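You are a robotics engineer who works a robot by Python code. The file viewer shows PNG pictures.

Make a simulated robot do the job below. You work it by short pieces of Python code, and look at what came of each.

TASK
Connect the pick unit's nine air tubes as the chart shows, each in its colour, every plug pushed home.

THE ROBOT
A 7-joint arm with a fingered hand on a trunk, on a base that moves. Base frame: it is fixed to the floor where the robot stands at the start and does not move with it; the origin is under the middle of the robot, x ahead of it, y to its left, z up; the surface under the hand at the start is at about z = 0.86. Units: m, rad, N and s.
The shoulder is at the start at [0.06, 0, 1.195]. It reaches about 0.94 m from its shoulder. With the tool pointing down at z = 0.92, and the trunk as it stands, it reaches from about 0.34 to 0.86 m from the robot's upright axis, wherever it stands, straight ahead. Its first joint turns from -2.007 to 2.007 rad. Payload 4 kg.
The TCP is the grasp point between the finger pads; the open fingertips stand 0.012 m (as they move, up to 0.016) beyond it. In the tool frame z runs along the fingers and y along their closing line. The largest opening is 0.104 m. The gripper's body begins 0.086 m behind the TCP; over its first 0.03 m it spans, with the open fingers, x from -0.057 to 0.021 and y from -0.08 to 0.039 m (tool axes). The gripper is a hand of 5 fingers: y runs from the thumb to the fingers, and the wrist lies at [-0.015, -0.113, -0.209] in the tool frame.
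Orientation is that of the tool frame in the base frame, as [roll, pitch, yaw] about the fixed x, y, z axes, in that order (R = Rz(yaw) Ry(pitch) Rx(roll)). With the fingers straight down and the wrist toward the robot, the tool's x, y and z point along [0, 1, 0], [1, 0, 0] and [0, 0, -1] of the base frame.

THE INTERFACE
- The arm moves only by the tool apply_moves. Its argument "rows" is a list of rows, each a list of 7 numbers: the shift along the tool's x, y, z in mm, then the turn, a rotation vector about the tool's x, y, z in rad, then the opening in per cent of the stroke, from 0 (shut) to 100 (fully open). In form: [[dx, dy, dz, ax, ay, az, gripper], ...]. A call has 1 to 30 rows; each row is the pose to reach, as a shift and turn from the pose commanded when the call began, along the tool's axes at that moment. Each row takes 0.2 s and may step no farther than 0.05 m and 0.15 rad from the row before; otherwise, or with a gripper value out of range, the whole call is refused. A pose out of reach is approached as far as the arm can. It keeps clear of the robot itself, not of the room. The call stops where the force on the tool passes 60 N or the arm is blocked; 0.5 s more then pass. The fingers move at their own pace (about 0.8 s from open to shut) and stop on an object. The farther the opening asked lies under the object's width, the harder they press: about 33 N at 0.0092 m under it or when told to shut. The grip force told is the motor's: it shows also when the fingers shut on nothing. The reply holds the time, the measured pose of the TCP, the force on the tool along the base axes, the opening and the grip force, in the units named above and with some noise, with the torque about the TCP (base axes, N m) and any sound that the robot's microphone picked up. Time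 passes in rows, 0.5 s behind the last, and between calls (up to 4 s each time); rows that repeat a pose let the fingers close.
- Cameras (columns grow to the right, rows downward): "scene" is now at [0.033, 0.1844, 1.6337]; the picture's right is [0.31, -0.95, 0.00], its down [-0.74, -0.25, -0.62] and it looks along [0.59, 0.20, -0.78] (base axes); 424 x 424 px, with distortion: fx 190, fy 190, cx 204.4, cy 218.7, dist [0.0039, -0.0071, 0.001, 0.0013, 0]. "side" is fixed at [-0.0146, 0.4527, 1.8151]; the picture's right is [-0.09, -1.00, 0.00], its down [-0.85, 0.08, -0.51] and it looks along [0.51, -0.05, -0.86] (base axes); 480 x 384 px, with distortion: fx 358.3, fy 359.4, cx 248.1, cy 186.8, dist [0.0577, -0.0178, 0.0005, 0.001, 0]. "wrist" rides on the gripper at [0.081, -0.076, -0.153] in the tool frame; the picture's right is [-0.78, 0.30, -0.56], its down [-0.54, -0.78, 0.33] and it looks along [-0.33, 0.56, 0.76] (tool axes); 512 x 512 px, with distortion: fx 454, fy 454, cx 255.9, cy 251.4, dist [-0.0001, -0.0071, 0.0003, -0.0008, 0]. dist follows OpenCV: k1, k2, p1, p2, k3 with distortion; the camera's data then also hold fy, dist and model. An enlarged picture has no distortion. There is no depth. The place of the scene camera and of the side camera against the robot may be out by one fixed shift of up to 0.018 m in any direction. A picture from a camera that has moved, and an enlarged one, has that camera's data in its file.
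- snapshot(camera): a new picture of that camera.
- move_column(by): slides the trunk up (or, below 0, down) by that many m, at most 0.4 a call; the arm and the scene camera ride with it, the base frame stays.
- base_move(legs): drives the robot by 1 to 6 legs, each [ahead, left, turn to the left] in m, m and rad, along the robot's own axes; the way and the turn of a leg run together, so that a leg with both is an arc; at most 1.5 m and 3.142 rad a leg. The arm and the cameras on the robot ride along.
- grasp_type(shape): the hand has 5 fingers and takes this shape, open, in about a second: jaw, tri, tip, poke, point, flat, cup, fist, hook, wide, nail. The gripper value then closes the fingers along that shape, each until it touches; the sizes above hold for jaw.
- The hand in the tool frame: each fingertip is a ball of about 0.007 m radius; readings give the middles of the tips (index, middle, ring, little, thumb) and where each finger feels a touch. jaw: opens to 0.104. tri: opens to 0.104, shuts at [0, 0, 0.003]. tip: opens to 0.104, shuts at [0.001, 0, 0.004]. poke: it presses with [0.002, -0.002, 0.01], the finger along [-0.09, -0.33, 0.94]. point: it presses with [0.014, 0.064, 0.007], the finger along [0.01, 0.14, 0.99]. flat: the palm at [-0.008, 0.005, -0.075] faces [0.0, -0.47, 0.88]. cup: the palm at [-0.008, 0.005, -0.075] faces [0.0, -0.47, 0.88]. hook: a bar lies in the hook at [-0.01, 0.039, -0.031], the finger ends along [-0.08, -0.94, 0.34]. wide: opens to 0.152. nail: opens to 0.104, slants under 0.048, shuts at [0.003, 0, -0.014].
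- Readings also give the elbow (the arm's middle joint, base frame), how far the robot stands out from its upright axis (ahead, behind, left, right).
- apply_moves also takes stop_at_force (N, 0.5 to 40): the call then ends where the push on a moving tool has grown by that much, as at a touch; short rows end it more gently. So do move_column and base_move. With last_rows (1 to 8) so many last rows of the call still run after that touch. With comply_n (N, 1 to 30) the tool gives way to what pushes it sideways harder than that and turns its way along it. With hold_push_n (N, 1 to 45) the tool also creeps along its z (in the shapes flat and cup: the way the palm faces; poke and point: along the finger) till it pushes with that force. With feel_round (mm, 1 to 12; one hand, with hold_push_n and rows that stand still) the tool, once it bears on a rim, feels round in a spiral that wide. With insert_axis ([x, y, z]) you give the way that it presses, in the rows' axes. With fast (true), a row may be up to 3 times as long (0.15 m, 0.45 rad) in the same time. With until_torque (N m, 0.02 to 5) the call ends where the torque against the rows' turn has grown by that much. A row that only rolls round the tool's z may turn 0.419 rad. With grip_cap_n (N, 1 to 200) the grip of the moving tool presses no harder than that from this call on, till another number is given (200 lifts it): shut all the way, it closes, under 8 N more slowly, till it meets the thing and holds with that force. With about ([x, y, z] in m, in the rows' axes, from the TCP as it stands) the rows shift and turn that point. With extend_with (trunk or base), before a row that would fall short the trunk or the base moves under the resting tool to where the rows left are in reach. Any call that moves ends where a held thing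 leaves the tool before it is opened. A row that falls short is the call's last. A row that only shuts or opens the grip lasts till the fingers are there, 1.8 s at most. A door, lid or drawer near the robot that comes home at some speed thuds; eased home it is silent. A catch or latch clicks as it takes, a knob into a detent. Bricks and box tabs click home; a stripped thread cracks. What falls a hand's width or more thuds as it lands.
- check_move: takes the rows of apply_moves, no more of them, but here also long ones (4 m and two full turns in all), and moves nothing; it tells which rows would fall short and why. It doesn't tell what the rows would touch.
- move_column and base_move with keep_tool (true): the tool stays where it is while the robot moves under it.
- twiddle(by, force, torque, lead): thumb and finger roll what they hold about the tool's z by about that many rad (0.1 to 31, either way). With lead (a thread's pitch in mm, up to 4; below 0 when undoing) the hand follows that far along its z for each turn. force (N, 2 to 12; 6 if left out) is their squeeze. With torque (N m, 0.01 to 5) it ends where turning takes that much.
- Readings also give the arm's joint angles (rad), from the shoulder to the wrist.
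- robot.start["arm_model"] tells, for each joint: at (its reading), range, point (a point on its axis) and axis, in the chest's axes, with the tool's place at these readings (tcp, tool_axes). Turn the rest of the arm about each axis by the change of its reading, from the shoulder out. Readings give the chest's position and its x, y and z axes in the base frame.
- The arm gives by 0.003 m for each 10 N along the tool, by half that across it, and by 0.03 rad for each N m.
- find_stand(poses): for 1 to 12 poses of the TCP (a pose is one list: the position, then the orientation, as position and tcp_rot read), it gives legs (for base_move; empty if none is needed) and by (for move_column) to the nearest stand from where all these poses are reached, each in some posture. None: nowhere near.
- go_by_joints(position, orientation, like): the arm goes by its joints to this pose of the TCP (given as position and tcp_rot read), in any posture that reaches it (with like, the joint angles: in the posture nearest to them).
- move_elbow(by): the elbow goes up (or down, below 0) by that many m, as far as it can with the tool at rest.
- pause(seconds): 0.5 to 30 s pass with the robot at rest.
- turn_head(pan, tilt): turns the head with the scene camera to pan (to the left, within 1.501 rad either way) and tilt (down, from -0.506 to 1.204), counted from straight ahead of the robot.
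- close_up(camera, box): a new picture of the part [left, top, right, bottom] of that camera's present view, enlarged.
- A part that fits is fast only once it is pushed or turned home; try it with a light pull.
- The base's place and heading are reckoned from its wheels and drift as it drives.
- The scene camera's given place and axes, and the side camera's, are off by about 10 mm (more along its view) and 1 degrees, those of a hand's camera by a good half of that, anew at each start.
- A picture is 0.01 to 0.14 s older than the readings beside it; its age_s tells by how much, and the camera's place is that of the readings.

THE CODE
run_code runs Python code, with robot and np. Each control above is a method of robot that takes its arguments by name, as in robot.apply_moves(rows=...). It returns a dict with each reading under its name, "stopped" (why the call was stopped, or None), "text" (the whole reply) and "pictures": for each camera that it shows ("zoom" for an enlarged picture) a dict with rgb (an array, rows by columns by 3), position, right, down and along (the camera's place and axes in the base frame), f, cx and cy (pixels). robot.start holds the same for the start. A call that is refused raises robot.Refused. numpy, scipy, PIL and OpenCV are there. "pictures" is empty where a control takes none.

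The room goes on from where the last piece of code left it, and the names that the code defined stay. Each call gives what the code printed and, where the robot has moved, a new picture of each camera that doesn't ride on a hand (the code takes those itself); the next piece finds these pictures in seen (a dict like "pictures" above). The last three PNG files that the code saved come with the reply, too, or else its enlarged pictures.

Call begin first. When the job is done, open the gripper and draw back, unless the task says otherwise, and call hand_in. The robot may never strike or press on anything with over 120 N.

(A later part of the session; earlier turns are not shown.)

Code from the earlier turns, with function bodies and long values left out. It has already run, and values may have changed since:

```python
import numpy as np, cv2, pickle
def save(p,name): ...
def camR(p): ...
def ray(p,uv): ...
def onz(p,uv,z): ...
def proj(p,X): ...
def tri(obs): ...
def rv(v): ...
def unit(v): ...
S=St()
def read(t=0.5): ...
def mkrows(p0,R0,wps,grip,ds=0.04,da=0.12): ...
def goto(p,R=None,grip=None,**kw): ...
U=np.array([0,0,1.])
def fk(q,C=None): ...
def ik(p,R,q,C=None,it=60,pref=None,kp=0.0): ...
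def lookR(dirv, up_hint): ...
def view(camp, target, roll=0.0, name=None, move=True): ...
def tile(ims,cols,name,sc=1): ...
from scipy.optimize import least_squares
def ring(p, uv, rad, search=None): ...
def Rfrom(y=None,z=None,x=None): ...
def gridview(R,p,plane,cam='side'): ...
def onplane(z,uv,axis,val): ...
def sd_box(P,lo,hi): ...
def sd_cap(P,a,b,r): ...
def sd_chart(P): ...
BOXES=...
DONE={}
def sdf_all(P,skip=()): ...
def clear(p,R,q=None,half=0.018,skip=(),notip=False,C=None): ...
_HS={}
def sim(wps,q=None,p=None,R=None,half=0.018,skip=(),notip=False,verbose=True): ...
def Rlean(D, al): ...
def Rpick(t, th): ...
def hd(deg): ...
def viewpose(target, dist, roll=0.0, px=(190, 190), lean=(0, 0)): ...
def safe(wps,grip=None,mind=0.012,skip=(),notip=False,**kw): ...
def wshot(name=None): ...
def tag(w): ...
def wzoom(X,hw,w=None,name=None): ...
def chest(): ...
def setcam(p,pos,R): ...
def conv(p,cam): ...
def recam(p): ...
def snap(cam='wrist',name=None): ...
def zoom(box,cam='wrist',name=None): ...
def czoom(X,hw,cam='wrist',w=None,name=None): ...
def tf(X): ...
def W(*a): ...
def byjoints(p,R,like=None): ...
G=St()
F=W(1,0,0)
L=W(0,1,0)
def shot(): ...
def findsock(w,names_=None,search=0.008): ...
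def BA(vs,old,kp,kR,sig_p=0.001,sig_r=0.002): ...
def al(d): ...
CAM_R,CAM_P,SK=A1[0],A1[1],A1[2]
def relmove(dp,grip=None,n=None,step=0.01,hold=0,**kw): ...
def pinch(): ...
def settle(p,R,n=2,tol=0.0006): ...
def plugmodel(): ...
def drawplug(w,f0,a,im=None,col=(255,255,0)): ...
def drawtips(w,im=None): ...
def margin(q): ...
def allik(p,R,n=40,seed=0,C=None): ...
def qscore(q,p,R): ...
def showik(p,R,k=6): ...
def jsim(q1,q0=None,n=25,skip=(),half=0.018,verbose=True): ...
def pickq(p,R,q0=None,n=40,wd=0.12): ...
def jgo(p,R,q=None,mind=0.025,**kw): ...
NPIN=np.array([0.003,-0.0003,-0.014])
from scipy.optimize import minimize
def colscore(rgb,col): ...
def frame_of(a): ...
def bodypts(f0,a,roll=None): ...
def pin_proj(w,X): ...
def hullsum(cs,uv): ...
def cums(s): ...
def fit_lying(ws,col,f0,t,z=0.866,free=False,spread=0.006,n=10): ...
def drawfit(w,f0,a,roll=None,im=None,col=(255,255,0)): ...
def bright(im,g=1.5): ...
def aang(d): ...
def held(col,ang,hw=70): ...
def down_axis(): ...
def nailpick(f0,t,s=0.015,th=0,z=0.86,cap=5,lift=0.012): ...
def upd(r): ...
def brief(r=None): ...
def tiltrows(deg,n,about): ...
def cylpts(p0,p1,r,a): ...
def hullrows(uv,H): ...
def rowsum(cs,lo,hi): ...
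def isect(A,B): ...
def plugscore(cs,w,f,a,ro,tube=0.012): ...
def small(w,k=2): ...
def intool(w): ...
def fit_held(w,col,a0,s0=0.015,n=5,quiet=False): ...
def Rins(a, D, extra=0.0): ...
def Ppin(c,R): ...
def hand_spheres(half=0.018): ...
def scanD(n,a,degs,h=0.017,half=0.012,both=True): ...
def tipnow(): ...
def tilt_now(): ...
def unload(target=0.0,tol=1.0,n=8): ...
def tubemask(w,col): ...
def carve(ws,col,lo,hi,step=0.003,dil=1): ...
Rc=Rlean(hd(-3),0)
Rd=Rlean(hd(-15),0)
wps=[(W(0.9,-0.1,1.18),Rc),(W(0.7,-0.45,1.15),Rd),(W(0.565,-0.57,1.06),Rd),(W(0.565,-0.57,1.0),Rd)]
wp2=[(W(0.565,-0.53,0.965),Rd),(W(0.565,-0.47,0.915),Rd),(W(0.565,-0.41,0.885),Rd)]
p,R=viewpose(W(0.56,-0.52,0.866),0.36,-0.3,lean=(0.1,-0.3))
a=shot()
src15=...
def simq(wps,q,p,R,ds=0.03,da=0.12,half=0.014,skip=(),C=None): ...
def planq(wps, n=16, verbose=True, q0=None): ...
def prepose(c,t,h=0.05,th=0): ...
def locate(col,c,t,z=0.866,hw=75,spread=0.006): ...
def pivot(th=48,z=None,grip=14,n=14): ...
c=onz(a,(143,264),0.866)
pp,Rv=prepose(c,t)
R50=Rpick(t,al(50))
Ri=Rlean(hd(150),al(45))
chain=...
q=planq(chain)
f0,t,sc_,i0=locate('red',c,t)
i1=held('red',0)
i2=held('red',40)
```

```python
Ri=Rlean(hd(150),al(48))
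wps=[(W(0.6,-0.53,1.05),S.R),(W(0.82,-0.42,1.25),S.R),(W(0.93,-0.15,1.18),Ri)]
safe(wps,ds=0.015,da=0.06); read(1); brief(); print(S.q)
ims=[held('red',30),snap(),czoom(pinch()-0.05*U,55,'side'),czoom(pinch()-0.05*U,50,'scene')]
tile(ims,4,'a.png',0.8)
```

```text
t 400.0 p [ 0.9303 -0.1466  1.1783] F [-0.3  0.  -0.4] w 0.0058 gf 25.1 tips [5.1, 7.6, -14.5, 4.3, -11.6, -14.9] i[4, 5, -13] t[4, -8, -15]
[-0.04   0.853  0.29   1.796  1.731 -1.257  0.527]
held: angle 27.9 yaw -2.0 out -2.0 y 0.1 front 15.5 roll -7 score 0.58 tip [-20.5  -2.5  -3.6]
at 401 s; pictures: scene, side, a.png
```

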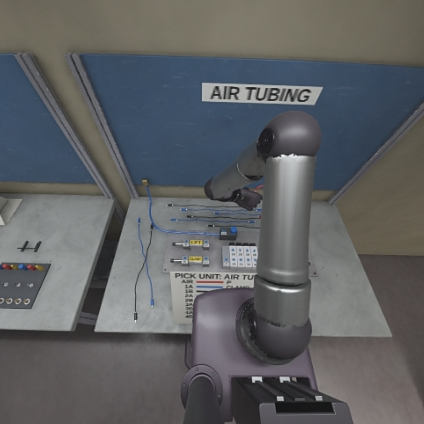

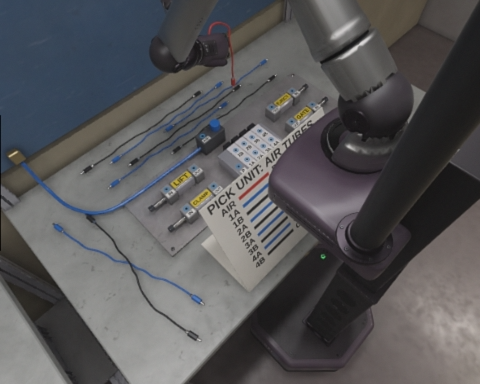

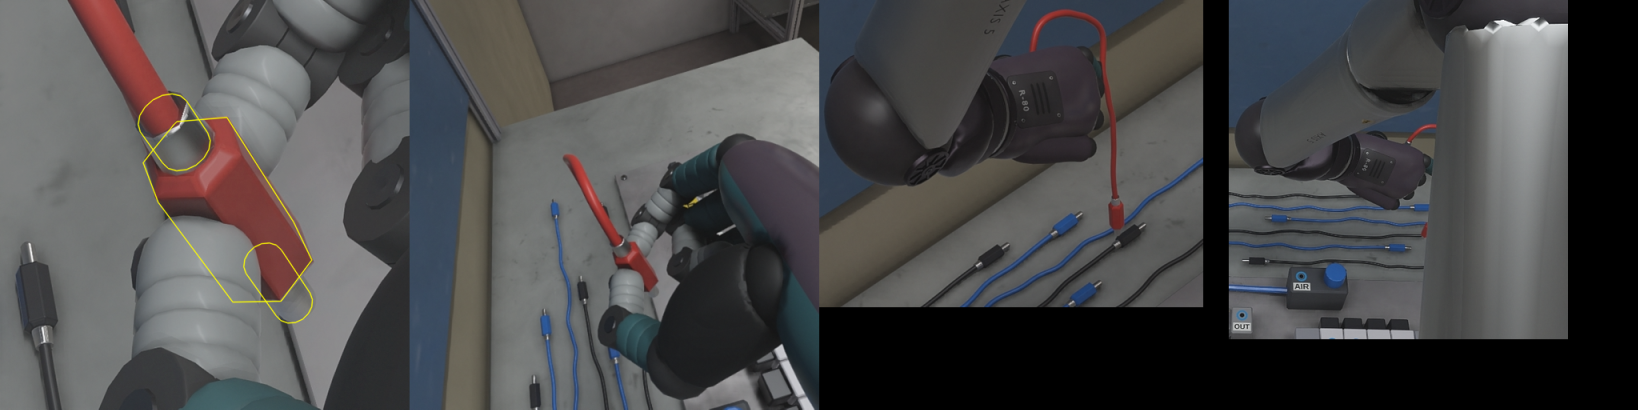

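```python
def calcam(cam,targets,hw):
    zs=[]
    for X in targets:
        z=czoom(X,hw,cam); o=findsock(z,search=0.016); o.pop('_r',None); z['obs']=o; zs.append(z); print(list(o))
    def res(x):
        o=[x[:3]/0.015,x[3:]/0.012]
        for z in zs:
            if not z['obs']: continue
            c=setcam(dict(z),z['position']+x[3:],rv(x[:3])@camR(z)); ns=list(z['obs'])
            o.append((proj(c,[SK[n] for n in ns])-np.array([z['obs'][n] for n in ns])).ravel()/0.7)
        return np.concatenate(o)
    s=least_squares(res,np.zeros(6),x_scale=0.01,loss='soft_l1'); print(cam,s.x,np.abs(s.fun[6:]).max()*0.7)
    return rv(s.x[:3]),s.x[3:],zs
dR,dt,zs=calcam('side',[W(0.78,0.1,0.914),W(0.8,-0.08,0.914),W(0.8,-0.34,0.914)],45)
tile(zs,3,'a.png',0.6)
dR2,dt2,zs2=calcam('scene',[W(0.78,0.1,0.914),W(0.8,-0.08,0.914),W(0.8,-0.34,0.914)],36)
tile(zs2,3,'b.png',0.6)
```

```text
[]
['1A', '2A', '3A', '4A', '2B', '3B', '4B']
['4B']
side [ 0.0006 -0.0006  0.0153 -0.0047 -0.0172 -0.0011] 0.351834598921613
['AIR', 'P', 'LIFT_IN', 'LIFT_OUT', 'CLAMP_IN', 'CLAMP_OUT']
['AIR', 'P', '1A', '2A', '3A', '4A', '1B', '2B', '3B', '4B', 'LIFT_OUT', 'CLAMP_OUT']
['4A', '4B']
scene [-0.0206  0.0044  0.0083  0.0034  0.0038  0.0067] 0.49409637118947103
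at 401 s; pictures: a.png, b.png
```

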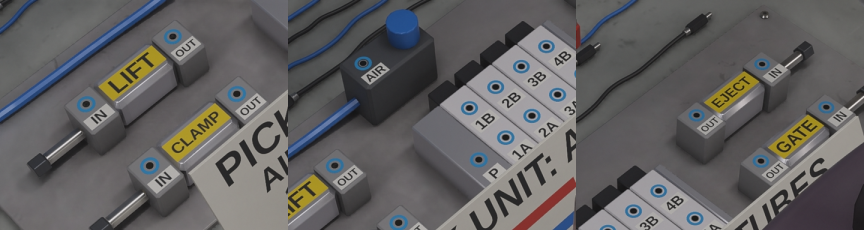

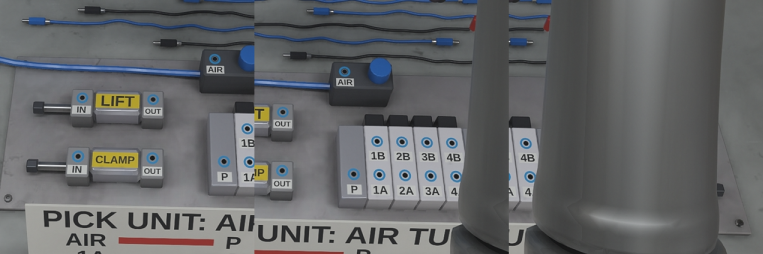

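```python
G.scR,G.sct=dR2,dt2
cl=[{'LIFT_IN':(86,104),'LIFT_OUT':(175,37),'CLAMP_IN':(150,166),'CLAMP_OUT':(236,94)},{'AIR':(75,64),'1B':(181,108),'2B':(208,87),'3B':(233,66),'4B':(258,46),'P':(191,159),'1A':(218,137),'LIFT_OUT':(45,164)},{'EJECT_OUT':(120,115),'EJECT_IN':(187,64),'GATE_OUT':(185,161),'GATE_IN':(251,107),'4B':(82,191),'3B':(58,211)}]
for z,c_ in zip(zs,cl):
    z['obs']={}
    for n,uv in c_.items():
        r_=ring(z,np.array(uv)/0.6,14,6); z['obs'][n]=r_[0] if r_ else np.array(uv)/0.6
def res(x):
    o=[x[:3]/0.015,x[3:]/0.012]
    for z in zs:
        c=setcam(dict(z),z['position']+x[3:],rv(x[:3])@camR(z)); ns=list(z['obs'])
        o.append((proj(c,[SK[n] for n in ns])-np.array([z['obs'][n] for n in ns])).ravel()/0.7)
    return np.concatenate(o)
s=least_squares(res,np.zeros(6),x_scale=0.01,loss='soft_l1'); print(s.x,np.abs(s.fun[6:]).max()*0.7)
G.sdR,G.sdt=rv(s.x[:3]),s.x[3:]
zs_=czoom(pinch()-0.1*U-0.05*L,40,'side'); zc_=czoom(pinch()-0.1*U-0.05*L,36,'scene'); tile([zs_,zc_],2,'a.png')
```

```text
[ 0.0066 -0.0066  0.0174 -0.0109  0.0125 -0.0005] 0.601879678329567
at 401 s; pictures: a.png
```

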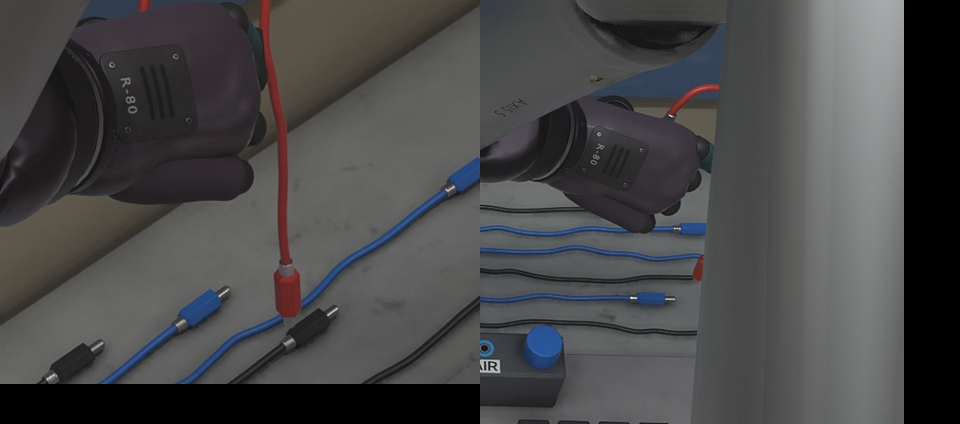

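```python
w=snap()
X,e=tri([(zs_,(288,295)),(zc_,(703-480,268))]); print(X,e,pinch(),proj(w,X))
o,d=ray(zs_,(288,295))
for zz in (1.08,1.05,1.02,0.99): Y=o+d*(zz-o[2])/d[2]; print(Y,proj(w,Y),proj(zc_,Y))
```

```text
[ 0.9368 -0.2289  0.9917] [np.float64(0.45215205140865783), np.float64(0.27258749365232393)] [ 0.9245 -0.141   1.1917] [[273.2201 360.8169]]
[ 0.8658 -0.1655  1.08  ] [[387.3483 357.7059]] [[186.596  281.6886]]
[ 0.8898 -0.1871  1.05  ] [[339.7351 358.9638]] [[200.0401 276.8473]]
[ 0.9138 -0.2086  1.02  ] [[302.2493 359.9518]] [[212.3931 272.3989]]
[ 0.9379 -0.2302  0.99  ] [[271.9734 360.7495]] [[223.7826 268.2975]]
at 401 s; pictures: none, as the robot has not moved
```

```python
Ri=Rlean(hd(150),al(50)); tipT=S.hf+0.012*S.ha
pa=SK['AIR']+0.015*U-Ri@tipT
wps=[(Ppin(W(0.883,-0.172,1.11),Ri),Ri),(Ppin(W(0.885,-0.15,1.08),Ri),Ri),(pa+0.035*U-0.005*L,Ri),(pa,Ri)]
safe(wps,ds=0.01,mind=0.008); settle(pa,Ri); brief()
ims=[held('red',28),snap(),czoom(W(0.89,-0.17,0.92),45,'side')]
print(tipnow(),tilt_now())
tile(ims,3,'a.png',0.9)
```

```text
t 409.2 p [ 0.8959 -0.0481  0.9636] F [ 0.3  0.2 -0.8] w 0.0055 gf 24.6 tips [5.1, 7.6, -14.5, 2.4, -11.8, -14.5] i[3, 5, -14] t[3, -7, -15]
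held: angle 25.7 yaw 0.7 out -1.6 y 0.6 front 15.5 roll -8 score 0.60 tip [-21.8  -0.9  -4. ]
[ 0.8816 -0.0389  0.9495] [-12.7328   6.5509]
at 409 s; pictures: scene, side, a.png
```

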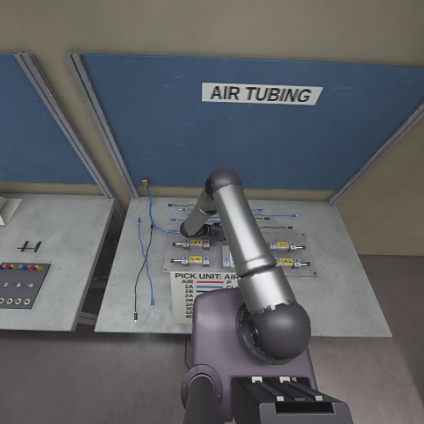

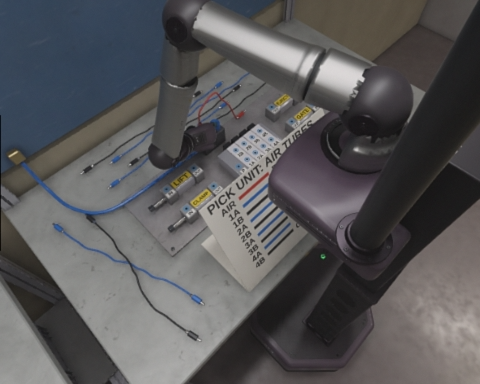

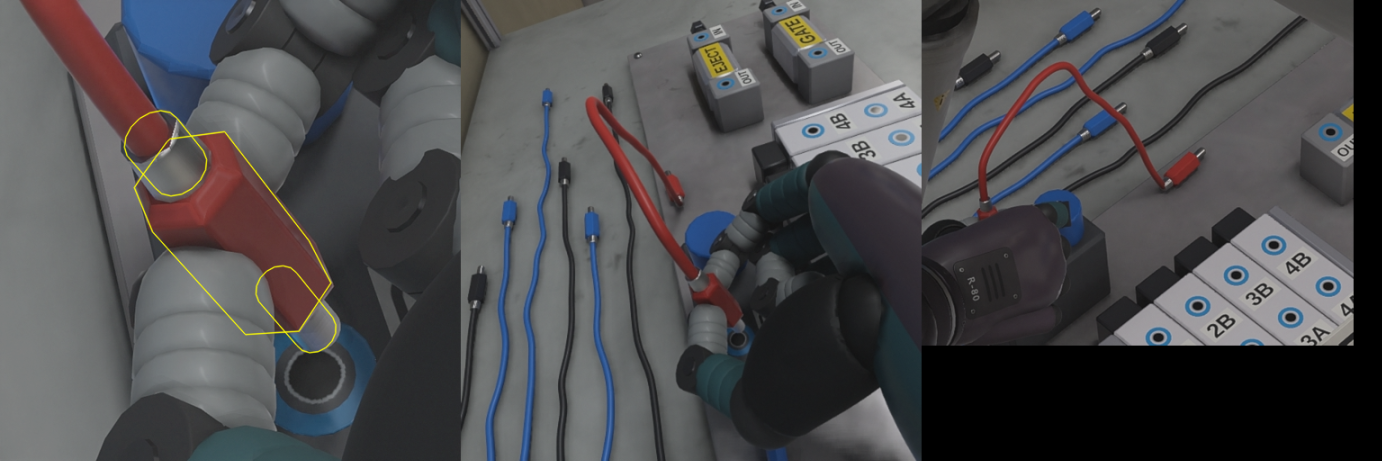

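```python
src16=r'''
from scipy.ndimage import map_coordinates
def find_hole(z,n,f=None,a=None,rng_=0.005):
    im=cv2.GaussianBlur(z['rgb'].astype(np.float32),(0,0),1.2); r,g,b=im[...,0],im[...,1],im[...,2]
    s=np.clip(np.minimum(((b-r)/(b+8)-0.25)/0.12,((g-r)/(b+8)-0.14)/0.08),-1,1)
    m=np.ones(s.shape,np.uint8); wt=intool(z)
    if f is not None:
        for P_ in (bodypts(f,a),cylpts(f,f+0.012*a,0.003,a),cylpts(f-0.027*a,f-0.05*a,0.0035,a)):
            cv2.fillConvexPoly(m,np.round(cv2.convexHull(pin_proj(wt,P_).astype(np.float32))).astype(np.int32),0)
        m=cv2.erode(m,np.ones((9,9),np.uint8))
    th=z.get('tips',S.tips)[4]; sc=wt['f']/np.linalg.norm(th-wt['position']); u0,u1=pin_proj(wt,np.array([th,th+[0,-0.02,-0.004]]))
    cv2.line(m,tuple(np.round(u0).astype(int)),tuple(np.round(u1).astype(int)),0,int(2*0.0088*sc))
    s=np.where(m>0,s,0)
    an=np.arange(60)*np.pi/30; cs=np.c_[np.cos(an),np.sin(an),0*an]
    Pin=np.vstack([cs*r_ for r_ in (0.0062,0.0072,0.0082)]); Pout=np.vstack([cs*r_ for r_ in (0.0048,0.0094,0.0104)])
    def smp(P_): uv=pin_proj(z,P_); return map_coordinates(s,[uv[:,1],uv[:,0]],order=1,cval=0)
    def sc_(d): c=SK[n]+[d[0],d[1],0]; return np.maximum(smp(Pin+c),-0.2).mean()-np.maximum(smp(Pout+c),-0.2).mean()
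    g=np.arange(-rng_,rng_+1e-9,0.0005); best=max(((sc_((x,y)),x,y) for x in g for y in g))
    g=np.arange(-0.0005,0.00051,0.00015); best=max(((sc_((best[1]+x,best[2]+y)),best[1]+x,best[2]+y) for x in g for y in g))
    return SK[n]+[best[1],best[2],0],best[0]
def drawhole(z,c,im):
    an=np.arange(40)*np.pi/20; cs=np.c_[np.cos(an),np.sin(an),0*an]
    for r_ in (0.0036,0.0088): cv2.polylines(im,[np.round(pin_proj(z,c+cs*r_)*8).astype(np.int32)],True,(0,255,0),1,cv2.LINE_AA,3)
    return im
def hangle(): return np.degrees(np.arctan2(S.ha[2],-S.ha[0]))
def look(n,col,refit=True):
    z=czoom(S.p+S.R@(S.hf-0.008*S.ha),75); z['tips']=S.tips.copy(); S.hz=z
    if refit:
        s0=float(np.clip((S.hf-(S.tips[0]+S.tips[4])/2)@S.ha,0.01,0.02)); S.hf,S.ha,S.hr,im=fit_held(z,col,S.ha,s0)
    else: im=drawfit(intool(z),S.hf,S.ha,S.hr,bright(z,1.3))
    hole,sc=find_hole(z,n,S.hf,S.ha); tip=z['tp']+z['tR']@(S.hf+0.012*S.ha)
    if sc<0.12: hole=SK[n]+getattr(S,'hoff',0)
    S.hoff=hole-SK[n]; d=hole-tip
    print('  hole off',np.round(S.hoff[:2]*1000,1),'score %.2f'%sc,'tip->hole',np.round(d*1000,1),'tilt',np.round(tilt_now(),1))
    return d,drawhole(z,hole,im)
def approach(n,col):
    S.hoff=np.zeros(3); ims=[]
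    d,im=look(n,col); ims.append(im); relmove(d+0.007*U,step=0.004)
    d,im=look(n,col); ims.append(im); relmove(d+0.003*U,step=0.002)
    d,im=look(n,col)
    if np.linalg.norm(d[:2])>0.0005: relmove(d*[1,1,0],n=1)
    relmove(-0.009*U,step=0.001,stop_at_force=2.2); brief()
    d,im=look(n,col); ims.append(im)
    return d,ims
'''
open('lib16.py','w').write(src16); exec(src16)
d,ims=approach('AIR','red'); tile(ims,3,'a.png',0.9)
```

```text
held: angle 25.7 yaw 0.6 out -1.7 y 0.5 front 15.5 roll -8 score 0.60 tip [-21.7  -1.   -4.1]
  hole off [ 1.3 -1.8] score 0.58 tip->hole [  2.   -1.7 -15.4] tilt [-12.7   6.7]
held: angle 25.8 yaw 0.7 out -1.7 y 0.5 front 15.5 roll -8 score 0.60 tip [-21.7  -0.9  -4. ]
  hole off [ 0.3 -1.6] score 0.64 tip->hole [-0.2  0.6 -7.9] tilt [-12.7   6.5]
held: angle 26.0 yaw 0.7 out -1.7 y 0.5 front 15.4 roll -7 score 0.60 tip [-21.6  -1.   -4. ]
  hole off [ 0.4 -0.6] score 0.55 tip->hole [-0.9  0.2 -1.2] tilt [-12.5   6.4]
STOPPED stopped in row 7: touch
t 414.3 p [ 0.8979 -0.0503  0.9465] F [ 0.3 -1.   0.6] w 0.0054 gf 25.4 tips [5.1, 7.6, -14.5, 4.5, -11.8, -15.3] i[3, 5, -13] t[4, -7, -16]
held: angle 27.8 yaw -1.2 out -2.0 y 0.0 front 15.0 roll -6 score 0.59 tip [-20.   -2.4  -4.1]
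  hole off [0.3 0.1] score 0.60 tip->hole [-0.8 -0.2  0.6] tilt [-10.    7.2]
at 414 s; pictures: scene, side, a.png
```

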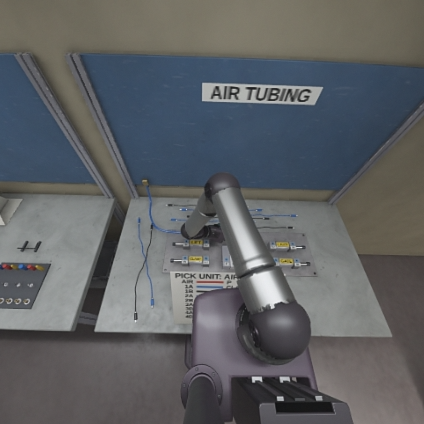

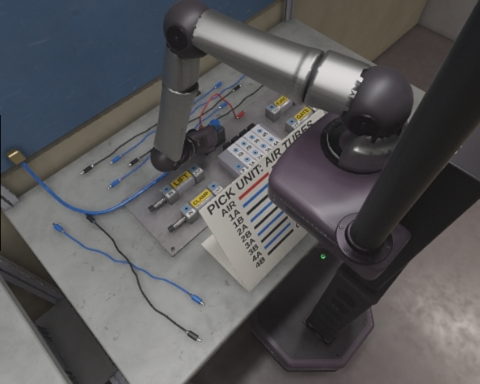

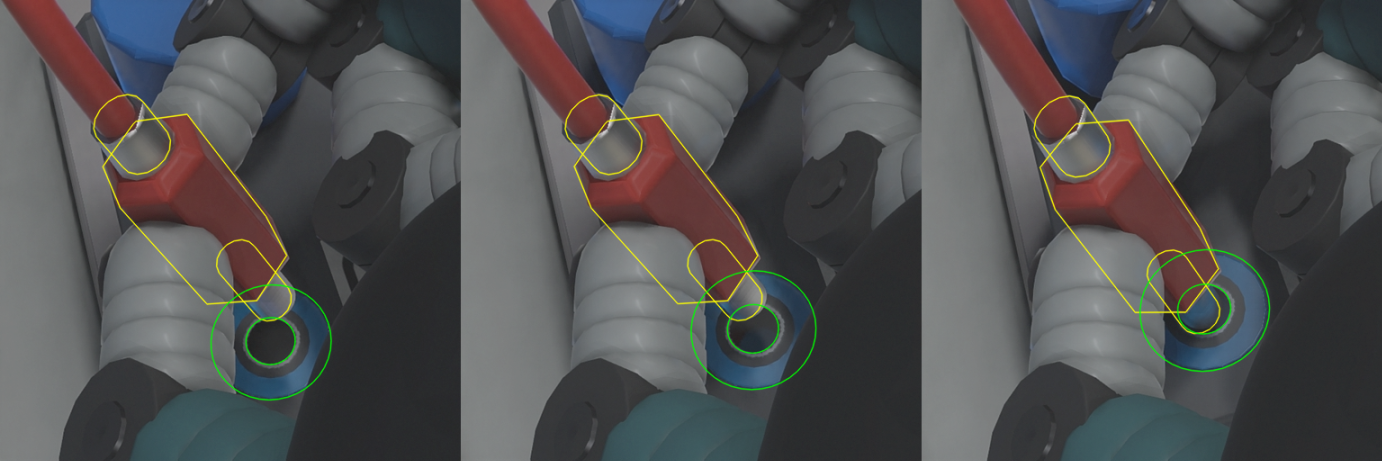

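```python
src17=r'''
def right_up(n,col,push=2.0):
    z=S.hz; ax=z['tp']+z['tR']@(S.hf-0.0155*S.ha); d=(SK[n]+S.hoff-ax)*[1,1,0]
    relmove(d,step=0.001,hold=2,hold_push_n=push,insert_axis=down_axis()); brief()
    a=S.R.T@-U; piv=S.hf-0.0155*S.ha; S.ha=a; S.hf=piv+0.0155*a
    return look(n,col)
def alpha(): return np.degrees(np.arcsin((S.R.T@-U)[0]*-1))
def raise_hand(to=30,push=2.5):
    piv=S.hf-0.0155*S.ha; dg=alpha()-to
    if dg<2: return
    n=int(np.ceil(dg/2.5)); rows=[[0,0,0,0,float(-al(dg)*i/n),0,0] for i in range(1,n+1)]
    r=upd(robot.apply_moves(rows=rows,about=[float(x) for x in piv],hold_push_n=push,insert_axis=down_axis()))
    if r['stopped']: print('STOPPED',r['stopped'])
    a=S.R.T@-U; S.ha=a; S.hf=piv+0.0155*a
def push_home(n,fmax=22,cap=30):
    relmove(0*U,n=1,hold=2,grip_cap_n=cap); got=False; log=[]
    for k in range(16):
        lat=S.f*[1,1,0]; lat=lat*0.00015*(np.linalg.norm(lat)>1.5)
        r=relmove(-0.0018*U+lat,n=2,hold=2); log.append((round(float((pinch()[2]-SK[n][2])*1000),1),round(float(S.f[2]),1)))
        got=got or 'snap' in r['text']
        if S.f[2]>fmax or (got and S.f[2]>14): break
    print('push',log,'snap' if got else 'NO SNAP'); return got
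def release(n,col,D,pull=True,opening=19):
    unload()
    if pull: p0=pinch(); unload(-3.0,tol=0.8); print('pull %.1f N, rose %.1f mm'%(S.f[2],(pinch()-p0)[2]*1000)); unload()
    relmove(0*U,grip=opening,n=1,hold=1)
    relmove(0.016*D+0.02*U,step=0.005,stop_at_force=4); relmove(0.02*D+0.05*U,step=0.01,stop_at_force=4); DONE[n]=col
'''
open('lib17.py','w').write(src17); exec(src17)
d,i0=right_up('AIR','red')
relmove(-0.008*U,step=0.001,stop_at_force=4); brief(); d,i1=look('AIR','red')
tile([i0,i1],2,'a.png',0.8)
```

```text
t 416.5 p [ 0.8932 -0.0475  0.9477] F [ 4.1 -3.4  2. ] w 0.0052 gf 25.1 tips [3.6, 9.4, -12.8, 2.9, -11.8, -14.8] i[3, 4, -12] t[3, -7, -15]
held: angle 35.8 yaw -2.4 out -1.8 y 0.1 front 15.1 roll -5 score 0.45 tip [-19.7  -1.9   0.6]
  hole off [0.7 0.2] score 0.50 tip->hole [-0.7  0.7  3.8] tilt [-2.2  4. ]
STOPPED stopped in row 6: touch
t 418.2 p [ 0.8946 -0.048   0.9442] F [ 2.5 -1.5 -0.5] w 0.0054 gf 24.8 tips [3.6, 9.4, -12.8, 2.9, -11.8, -14.8] i[4, 4, -12] t[3, -7, -15]
held: angle 36.1 yaw -2.4 out -1.6 y 0.2 front 15.0 roll -5 score 0.44 tip [-19.5  -1.8   0.8]
  hole off [-0.4 -1.9] score 0.46 tip->hole [-0.7  0.1  5. ] tilt [-2.3  3.5]
at 418 s; pictures: scene, side, a.png
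```

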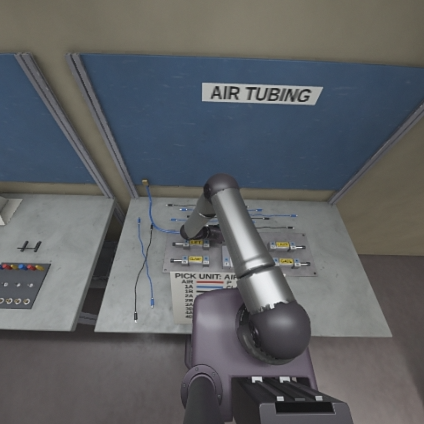

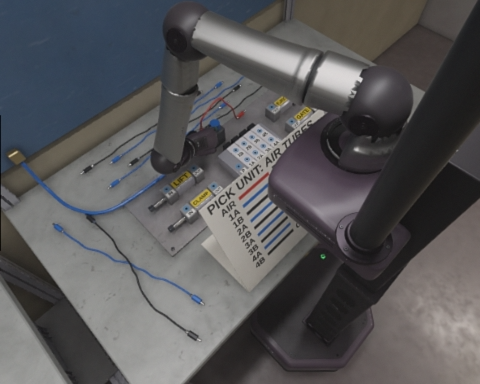

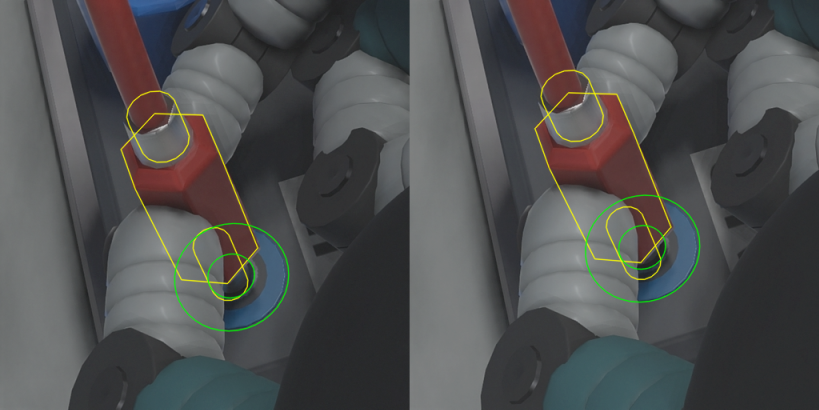

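```python
relmove(0*U,n=1,hold=2,grip_cap_n=12); brief()
raise_hand(30); brief()
ok=push_home('AIR'); brief()
if ok:
    release('AIR','red',hd(150)); brief()
a=shot(); tile([a,czoom(SK['AIR']+0.015*U,70,w=a)],2,'a.png',0.8)
```

```text
t 419.2 p [ 0.8934 -0.0465  0.9446] F [ 2.8 -1.7  0.3] w 0.0054 gf 12.8 tips [5.2, 8.0, -13.3, 3.3, -12.2, -15.2] i[5, 4, -12] t[4, -8, -14]
t 421.6 p [ 0.8867 -0.045   0.9403] F [-1.  -4.2  2.8] w 0.0058 gf 11.4 tips [4.5, 8.0, -13.8, 6.9, -14.6, -14.1] i[4, 3, -10] t[6, -9, -11]
push [(20.8, 6.4), (20.5, 11.9), (20.3, 13.8), (19.5, 17.4), (18.8, 16.6), (18.6, 21.2), (17.8, 22.1)] NO SNAP
t 428.9 p [ 0.8874 -0.0467  0.9358] F [ 1.  -0.8 22.2] w 0.0068 gf 30.0 tips [3.9, 9.5, -14.2, 7.8, -11.0, -16.9] i[1, 4, -10] t[8, -7, -15]
at 429 s; pictures: scene, side, a.png
```

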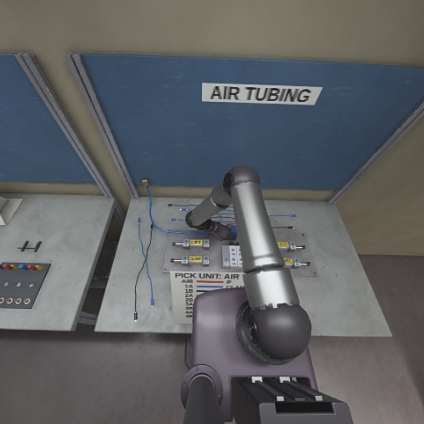

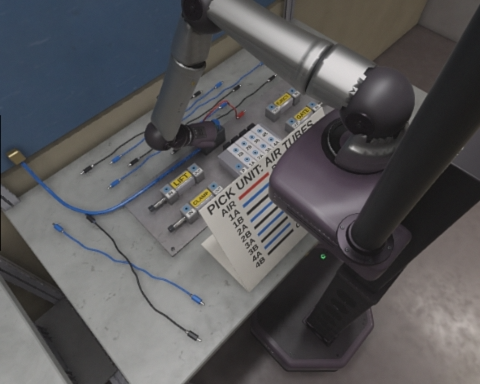

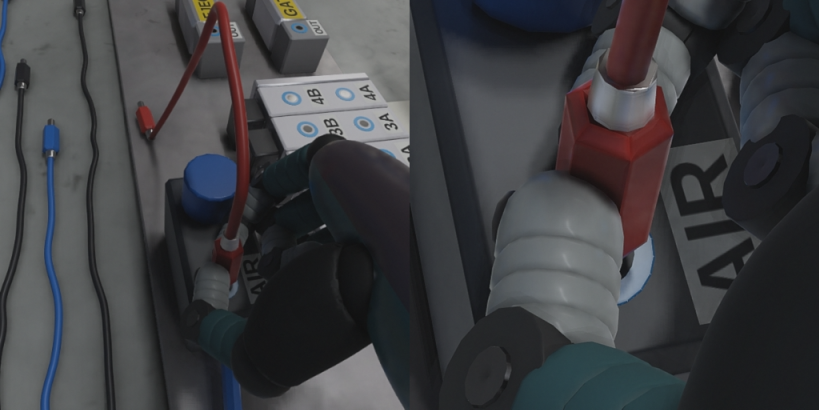

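```python
unload(2); read(); brief()
z=czoom(SK['AIR']+0.02*U,60); z['tips']=S.tips.copy()
hole,sc=find_hole(z,'AIR'); print(hole-SK['AIR'],sc)
im=drawhole(z,hole,bright(z,1.4)); im=drawfit(z,hole+0.006*U,-U,None,im)
save(im,'a.png'); print(z['tp']+z['tR']@S.tips[0]-hole,z['tp']+z['tR']@S.tips[4]-hole)
```

```text
t 432.3 p [ 0.8879 -0.0468  0.9379] F [1.6 0.  2.2] w 0.0043 gf 30.2 tips [2.9, 9.7, -12.3, 7.5, -10.6, -16.1] i[1, 6, -10] t[6, -6, -14]
[ 0.003 -0.005  0.   ] 0.075555556
[-0.0067 -0.0074  0.0142] [0.0052 0.0092 0.0196]
at 432 s; pictures: scene, side, a.png
```

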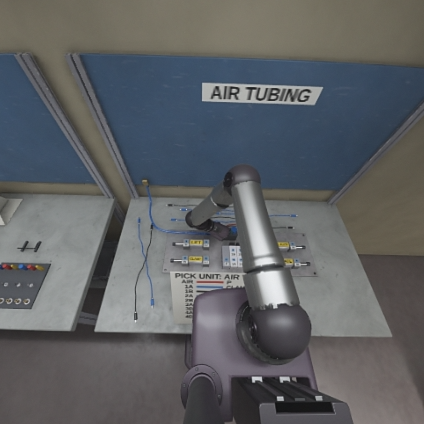

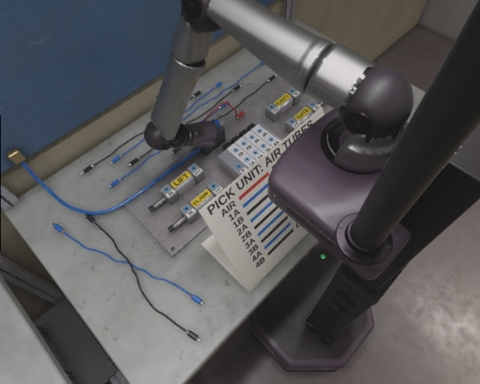

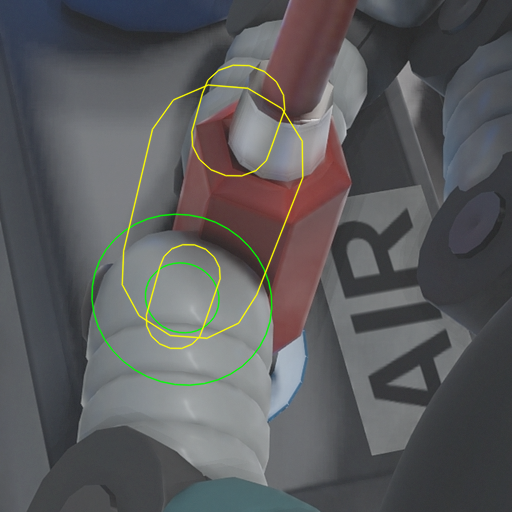

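```python
def fit_in_hole(z,n,col,depth=0.006,hole=None):
    hole=SK[n] if hole is None else hole
    wt=small(z); s=colscore(wt['rgb'],col); H,Wd=s.shape; occ=np.zeros((H,Wd),np.uint8)
    th=z['tp']+z['tR']@z['tips'][4]; sc=wt['f']/np.linalg.norm(th-wt['position']); u0,u1=pin_proj(wt,np.array([th,th+z['tR']@[0,-0.02,-0.004]]))
    cv2.line(occ,tuple(np.round(u0).astype(int)),tuple(np.round(u1).astype(int)),1,int(2*0.0098*sc)); s=np.where((occ>0)&(s<0),0,s); cs=cums(s); A=sc**2*0.0135*0.027
    def un(x): a=unit([x[0]*0.04,x[1]*0.04,-1]); return hole+np.array([x[2],x[3],0])*0.001-a*(0.012-depth-x[4]*0.001),a,x[5]*0.2
    def cost(x): return -plugscore(cs,wt,*un(x))/A+0.004*(x[2]**2+x[3]**2)
    rng=np.random.default_rng(0); st=sorted([np.r_[rng.normal(0,1,5)*[2,2,1,1,3],rng.uniform(0,5.2)] for i in range(300)],key=cost)[:6]
    def opt(x,h=1.2): return minimize(cost,x,method='Nelder-Mead',options=dict(initial_simplex=np.vstack([x,x+np.eye(6)*h]),xatol=0.02,fatol=1e-4,maxfev=600))
    b=min((opt(x) for x in st),key=lambda r:r.fun); b=opt(b.x,0.5); f,a,ro=un(b.x); x=b.x
    print('in hole: tilt',np.round(np.degrees(x[:2]*0.04),1),'off',np.round(x[2:4],1),'depth %.1f score %.2f'%(depth*1000+x[4],-b.fun))
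    return f,a,ro,drawhole(z,hole+np.array([x[2],x[3],0])*0.001,drawfit(z,f,a,ro,bright(z,1.4)))
f,a_,ro,im=fit_in_hole(z,'AIR','red'); save(im,'a.png')
for i in (0,4):
    v=z['tp']+z['tR']@S.tips[i]-f; print(i,'along',v@-a_,'D',v@hd(150),'y',v@hd(240))
```

```text
in hole: tilt [ 4.3 11. ] off [0.3 0. ] depth 9.6 score 0.26
0 along 0.014174007884435133 D -0.0025907469538777646 y 0.012380745831103492
4 along 0.015504892486696443 D -0.004662013588493182 y -0.007961027971632251
at 432 s; pictures: a.png
```

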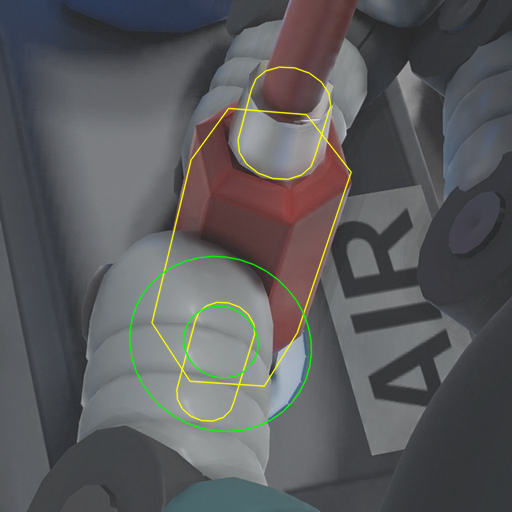

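```python
unload(0.5,tol=0.8)
relmove(0*U,grip=17,n=1,hold=2); read(); brief()
z=czoom(SK['AIR']+0.02*U,60); z['tips']=S.tips.copy()
f,a_,ro,im=fit_in_hole(z,'AIR','red')
tile([im,drawfit(z,SK['AIR']+0.006*U,-U,None,bright(z,1.4))],2,'a.png')
for i in (0,4):
    v=z['tp']+z['tR']@S.tips[i]-SK['AIR']; print(i,'up',v@U,'D',v@hd(150),'y',v@hd(240))
```

```text
t 437.6 p [ 0.8872 -0.0466  0.9376] F [ 0.5  0.2 -0.1] w 0.0183 gf 0.0 tips [2.4, 16.6, -12.9, 1.4, -17.1, -15.2] 
in hole: tilt [3.7 7.6] off [-0.   0.4] depth 9.1 score 0.34
0 up 0.015875964018992605 D -0.0016267301305730112 y 0.021166313324494583
4 up 0.01718617829584068 D 0.0002975652797119653 y -0.012546598530204322
at 438 s; pictures: scene, side, a.png
```

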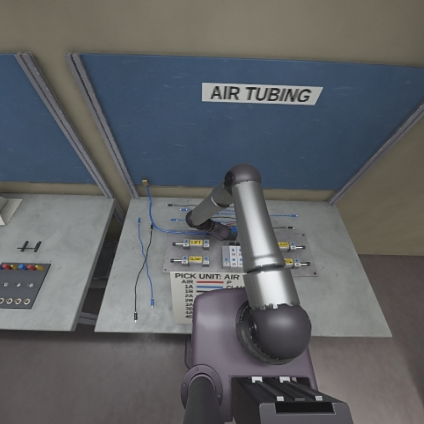

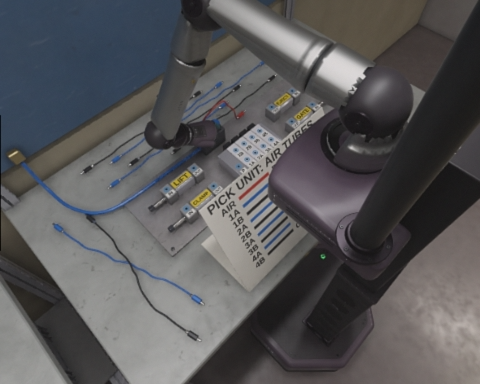

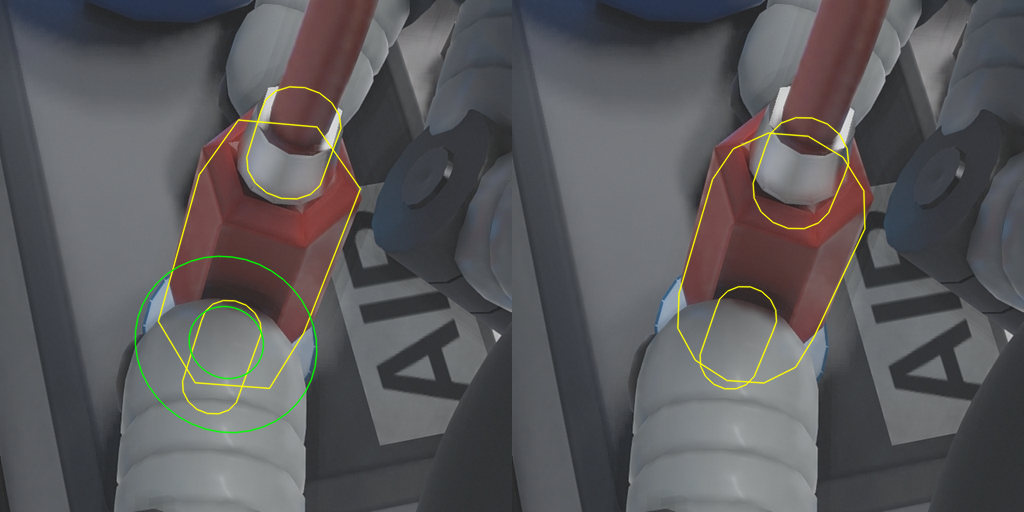

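```python
src18=r'''
def campinch():
    w=robot.snapshot(camera='wrist')['pictures']['wrist']; w=conv(w,'wrist')
    return w['tp']+w['tR']@((S.tips[0]+S.tips[4])/2)
def centre(n,h=None,out=0.0,D=None,it=2):
    for i in range(it):
        c=(campinch()+pinch())/2; tg=SK[n].copy()
        if D is not None: tg+=out*D
        d=tg-c; d[2]=0 if h is None else d[2]+h
        if np.linalg.norm(d)<0.0005: break
        relmove(d,step=0.001,hold=1)
    print('centre: last corr',np.round(d*1000,1))
'''
open('lib18.py','w').write(src18); exec(src18)
centre('AIR',0.022,0.0005,hd(150))
relmove(0*U,grip=0,n=1,hold=5,grip_cap_n=6); brief()
z=czoom(SK['AIR']+0.02*U,60); i0=drawfit(z,SK['AIR']+0.006*U,-U,None,bright(z,1.4))
ok=push_home('AIR',fmax=19,cap=24); brief(); print(pinch()-SK['AIR'])
z=czoom(SK['AIR']+0.02*U,60); i1=drawfit(z,SK['AIR']+0.0*U,-U,None,bright(z,1.4))
tile([i0,i1],2,'a.png',0.8)
```

```text
centre: last corr [ 0.   1.1 -0.9]
t 442.0 p [ 0.8887 -0.0409  0.943 ] F [-0.5 -0.6  0.3] w 0.0088 gf 6.2 tips [4.1, 10.5, -13.5, 2.6, -12.7, -16.5] i[1, 5, -10] t[3, -7, -16]
>> heard: snap
push [(22.2, 5.3), (21.7, 8.2), (21.5, 9.8), (20.5, 12.0), (17.0, 10.2), (16.6, 10.8), (16.1, 13.9), (15.1, 17.1)] snap
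t 450.3 p [ 0.8887 -0.0417  0.9346] F [ 0.3  0.2 17.1] w 0.0091 gf 23.9 tips [4.7, 9.9, -14.2, 3.2, -13.0, -15.6] i[0, 5, -12] t[0, -7, -12]
[0.0014 0.0012 0.0151]
at 450 s; pictures: scene, side, a.png
```

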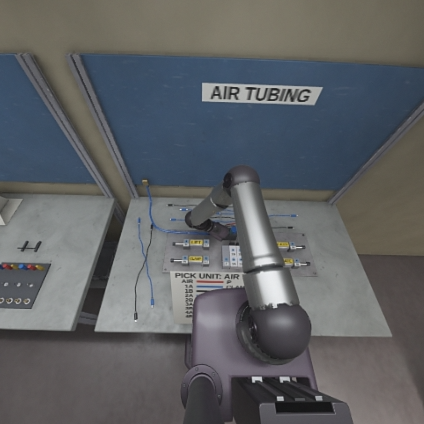

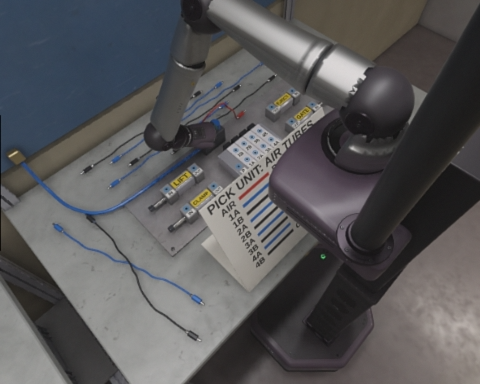

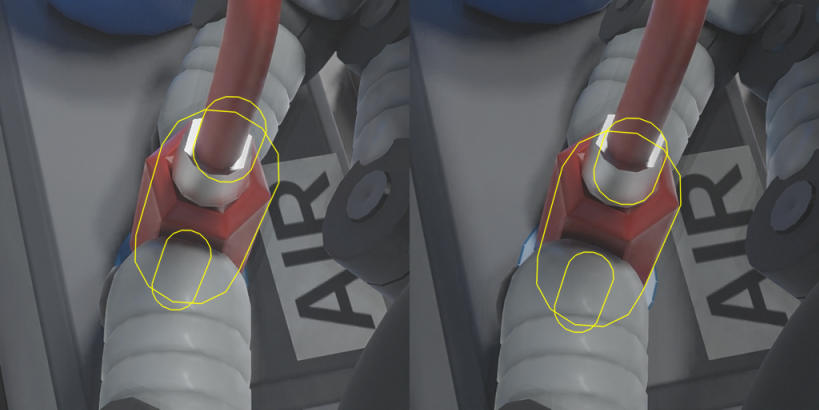

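```python
release('AIR','red',hd(150)); brief()
relmove(0.08*U-0.03*F,step=0.02)
tg=W(0.89,-0.22,0.875)
p,R=viewpose(tg,0.36,0,lean=(0.3,0.1),px=(200,200)); q=pickq(p,R); w_,tr=jsim(q); print(tr[::4])
```

```text
pull -2.7 N, rose 3.7 mm
t 466.5 p [ 0.8555 -0.0252  1.0107] F [-0.4 -0.   0.3] w 0.0204 gf 0.0 tips [2.0, 18.3, -13.5, 2.9, -16.8, -15.1] 
jsim [(0.0677, 'plugAIR', 'knuckle'), (0.074, 'carriage', 'upper'), (0.0864, 'knob', 'knuckle'), (0.1043, 'EJECT', 'tip')] min [ 0.8098 -0.3174  1.0136] max [ 0.9864 -0.0255  1.0898]
[[ 0.8246 -0.0255  1.0898]
 [ 0.9051 -0.0488  1.0476]
 [ 0.9639 -0.0854  1.0284]
 [ 0.9864 -0.1346  1.0208]
 [ 0.9666 -0.1932  1.0163]
 [ 0.9056 -0.2564  1.0136]
 [ 0.8098 -0.3174  1.018 ]]
at 468 s; pictures: scene, side
```

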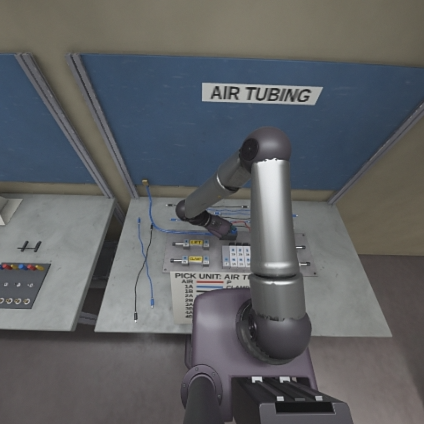

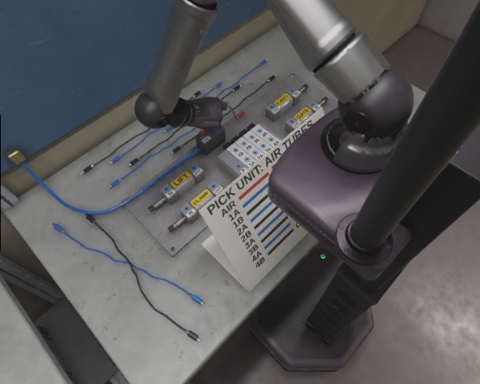

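```python
src19=r'''
def transit(p,R,q=None,zs=1.2,zmin=1.13,down=True,**kw):
    if S.p[2]<zs-0.01: safe([(W(S.p[0],S.p[1],zs),S.R)],mind=-0.002,stop_at_force=None) if False else safe([(W(S.p[0],S.p[1],zs),S.R)],mind=-0.002)
    ph=W(p[0],p[1],max(zs,p[2]))
    if q is None: q=pickq(p,R)
    qh=q
    for pi,Ri in mkrows(p,R,[(ph,R)],0,0.03,0.1): qh,e=ik(pi,Ri,qh)
    if e>0.002: raise RuntimeError('high pose out of reach')
    w,tr=jsim(qh,verbose=False)
    if tr[:,2].min()<zmin or w[0][0]<0.025:
        w2,e2,q2=sim([(ph,R)],verbose=False)
        if e2<0.002 and w2[0][0]>0.025 and np.abs(q2-qh).max()<0.7: safe([(ph,R)])
        else: raise RuntimeError('transit: low %.3f %s'%(tr[:,2].min(),w))
    else: jgo(ph,R,qh)
    if down and p[2]<ph[2]: safe([(p,R)],**kw)
'''
open('lib19.py','w').write(src19); exec(src19)
p,R=viewpose(tg,0.38,0,lean=(0.45,0.35),px=(200,200)); print(p)
transit(p,R); a=shot(); brief()
b=czoom(SK['AIR']+0.012*U,40,w=a); b2=czoom(tg,60,w=a)
tile([a,drawfit(b,SK['AIR'],-U,None,bright(b,1.3)),b2],3,'a.png',0.9)
```

```text
[ 0.788  -0.3555  0.9985]
t 476.6 p [ 0.7878 -0.3542  0.9993] F [-0.2  0.1 -0.3] w 0.0204 gf 0.1 tips [2.0, 18.3, -13.5, 3.0, -17.7, -14.6]
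at 477 s; pictures: scene, side, a.png
```

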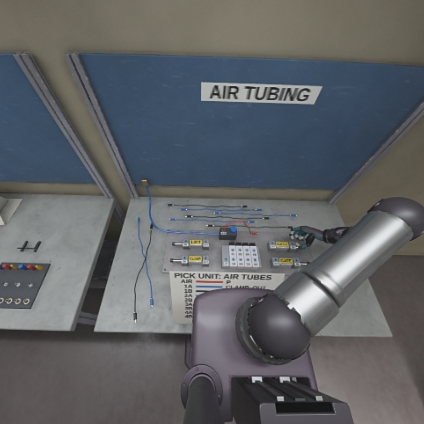

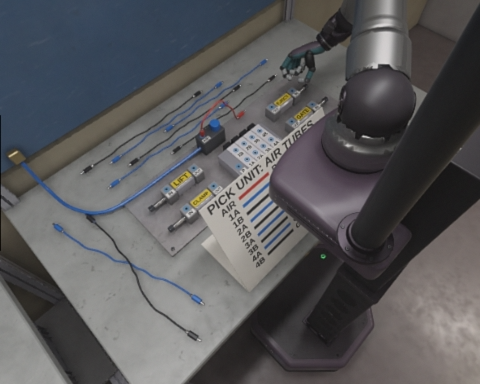

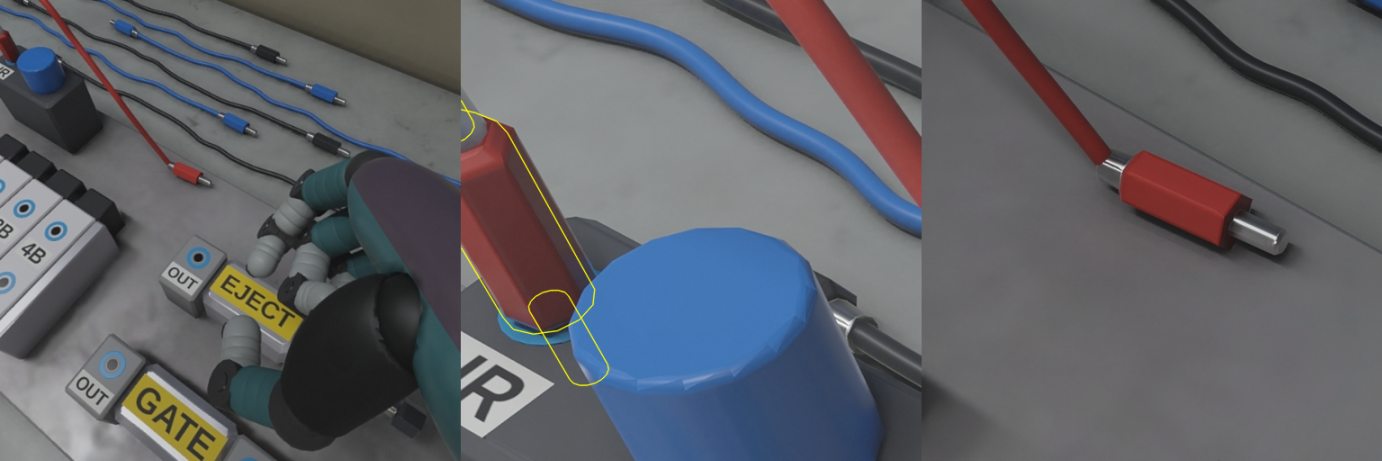

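```python
c=onz(b2,((1187-922)/0.9,197/0.9),0.874); t=unit(onz(b2,((1282-922)/0.9,242/0.9),0.874)-c); 
f0,t,ro,sc_=fit_lying(b2,'red',c+0.0135*t,t,z=0.874); c=f0-0.015*t; print(c,t,sc_)
Rv=Rpick(t,0); print(clear(Ppin(W(c[0],c[1],0.876),Rv),Rv,half=0.021,notip=True,skip=('plate',))[:3])
def pivot_ok(c,tdeg,th,skip):
    return min((clear(Ppin(c,R),R,half=0.012,notip=True,skip=skip)[0] for R in [Rpick(hd(tdeg),al(x)) for x in (0,th*0.6,th)]))
for tdeg in (-90,-110,-135,-160):
    for cc in [W(0.757,-0.175,0.922),W(0.757,-0.138,0.922),W(0.712,-0.175,0.922)]:
        print(tdeg,cc,pivot_ok(cc,tdeg,48,('manif',)))
```

```text
[ 0.9007 -0.2179  0.874 ] [ 0.0866 -0.9962  0.    ] 0.7862962383144643
[(0.0095, 'table', 'thumb'), (0.0131, 'solen', 'thumb'), (0.0315, 'manif', 'thumb')]
-90 [ 0.757 -0.175  0.922] (-0.0233, 'chart', 'flange')
-90 [ 0.757 -0.138  0.922] (-0.0233, 'chart', 'flange')
-90 [ 0.712 -0.175  0.922] (-0.0678, 'chart', 'flange')
-110 [ 0.757 -0.175  0.922] (-0.0146, 'chart', 'flange')
-110 [ 0.757 -0.138  0.922] (-0.0146, 'chart', 'flange')
-110 [ 0.712 -0.175  0.922] (-0.0571, 'chart', 'flange')
-135 [ 0.757 -0.175  0.922] (0.0048, 'chart', 'flange')
-135 [ 0.757 -0.138  0.922] (0.0048, 'chart', 'flange')
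-135 [ 0.712 -0.175  0.922] (-0.0397, 'chart', 'flange')
-160 [ 0.757 -0.175  0.922] (-0.0351, 'plugAIR', 'cam')
-160 [ 0.757 -0.138  0.922] (0.0013, 'plugAIR', 'cam')
-160 [ 0.712 -0.175  0.922] (-0.0032, 'chart', 'flange')
at 477 s; pictures: none, as the robot has not moved
```

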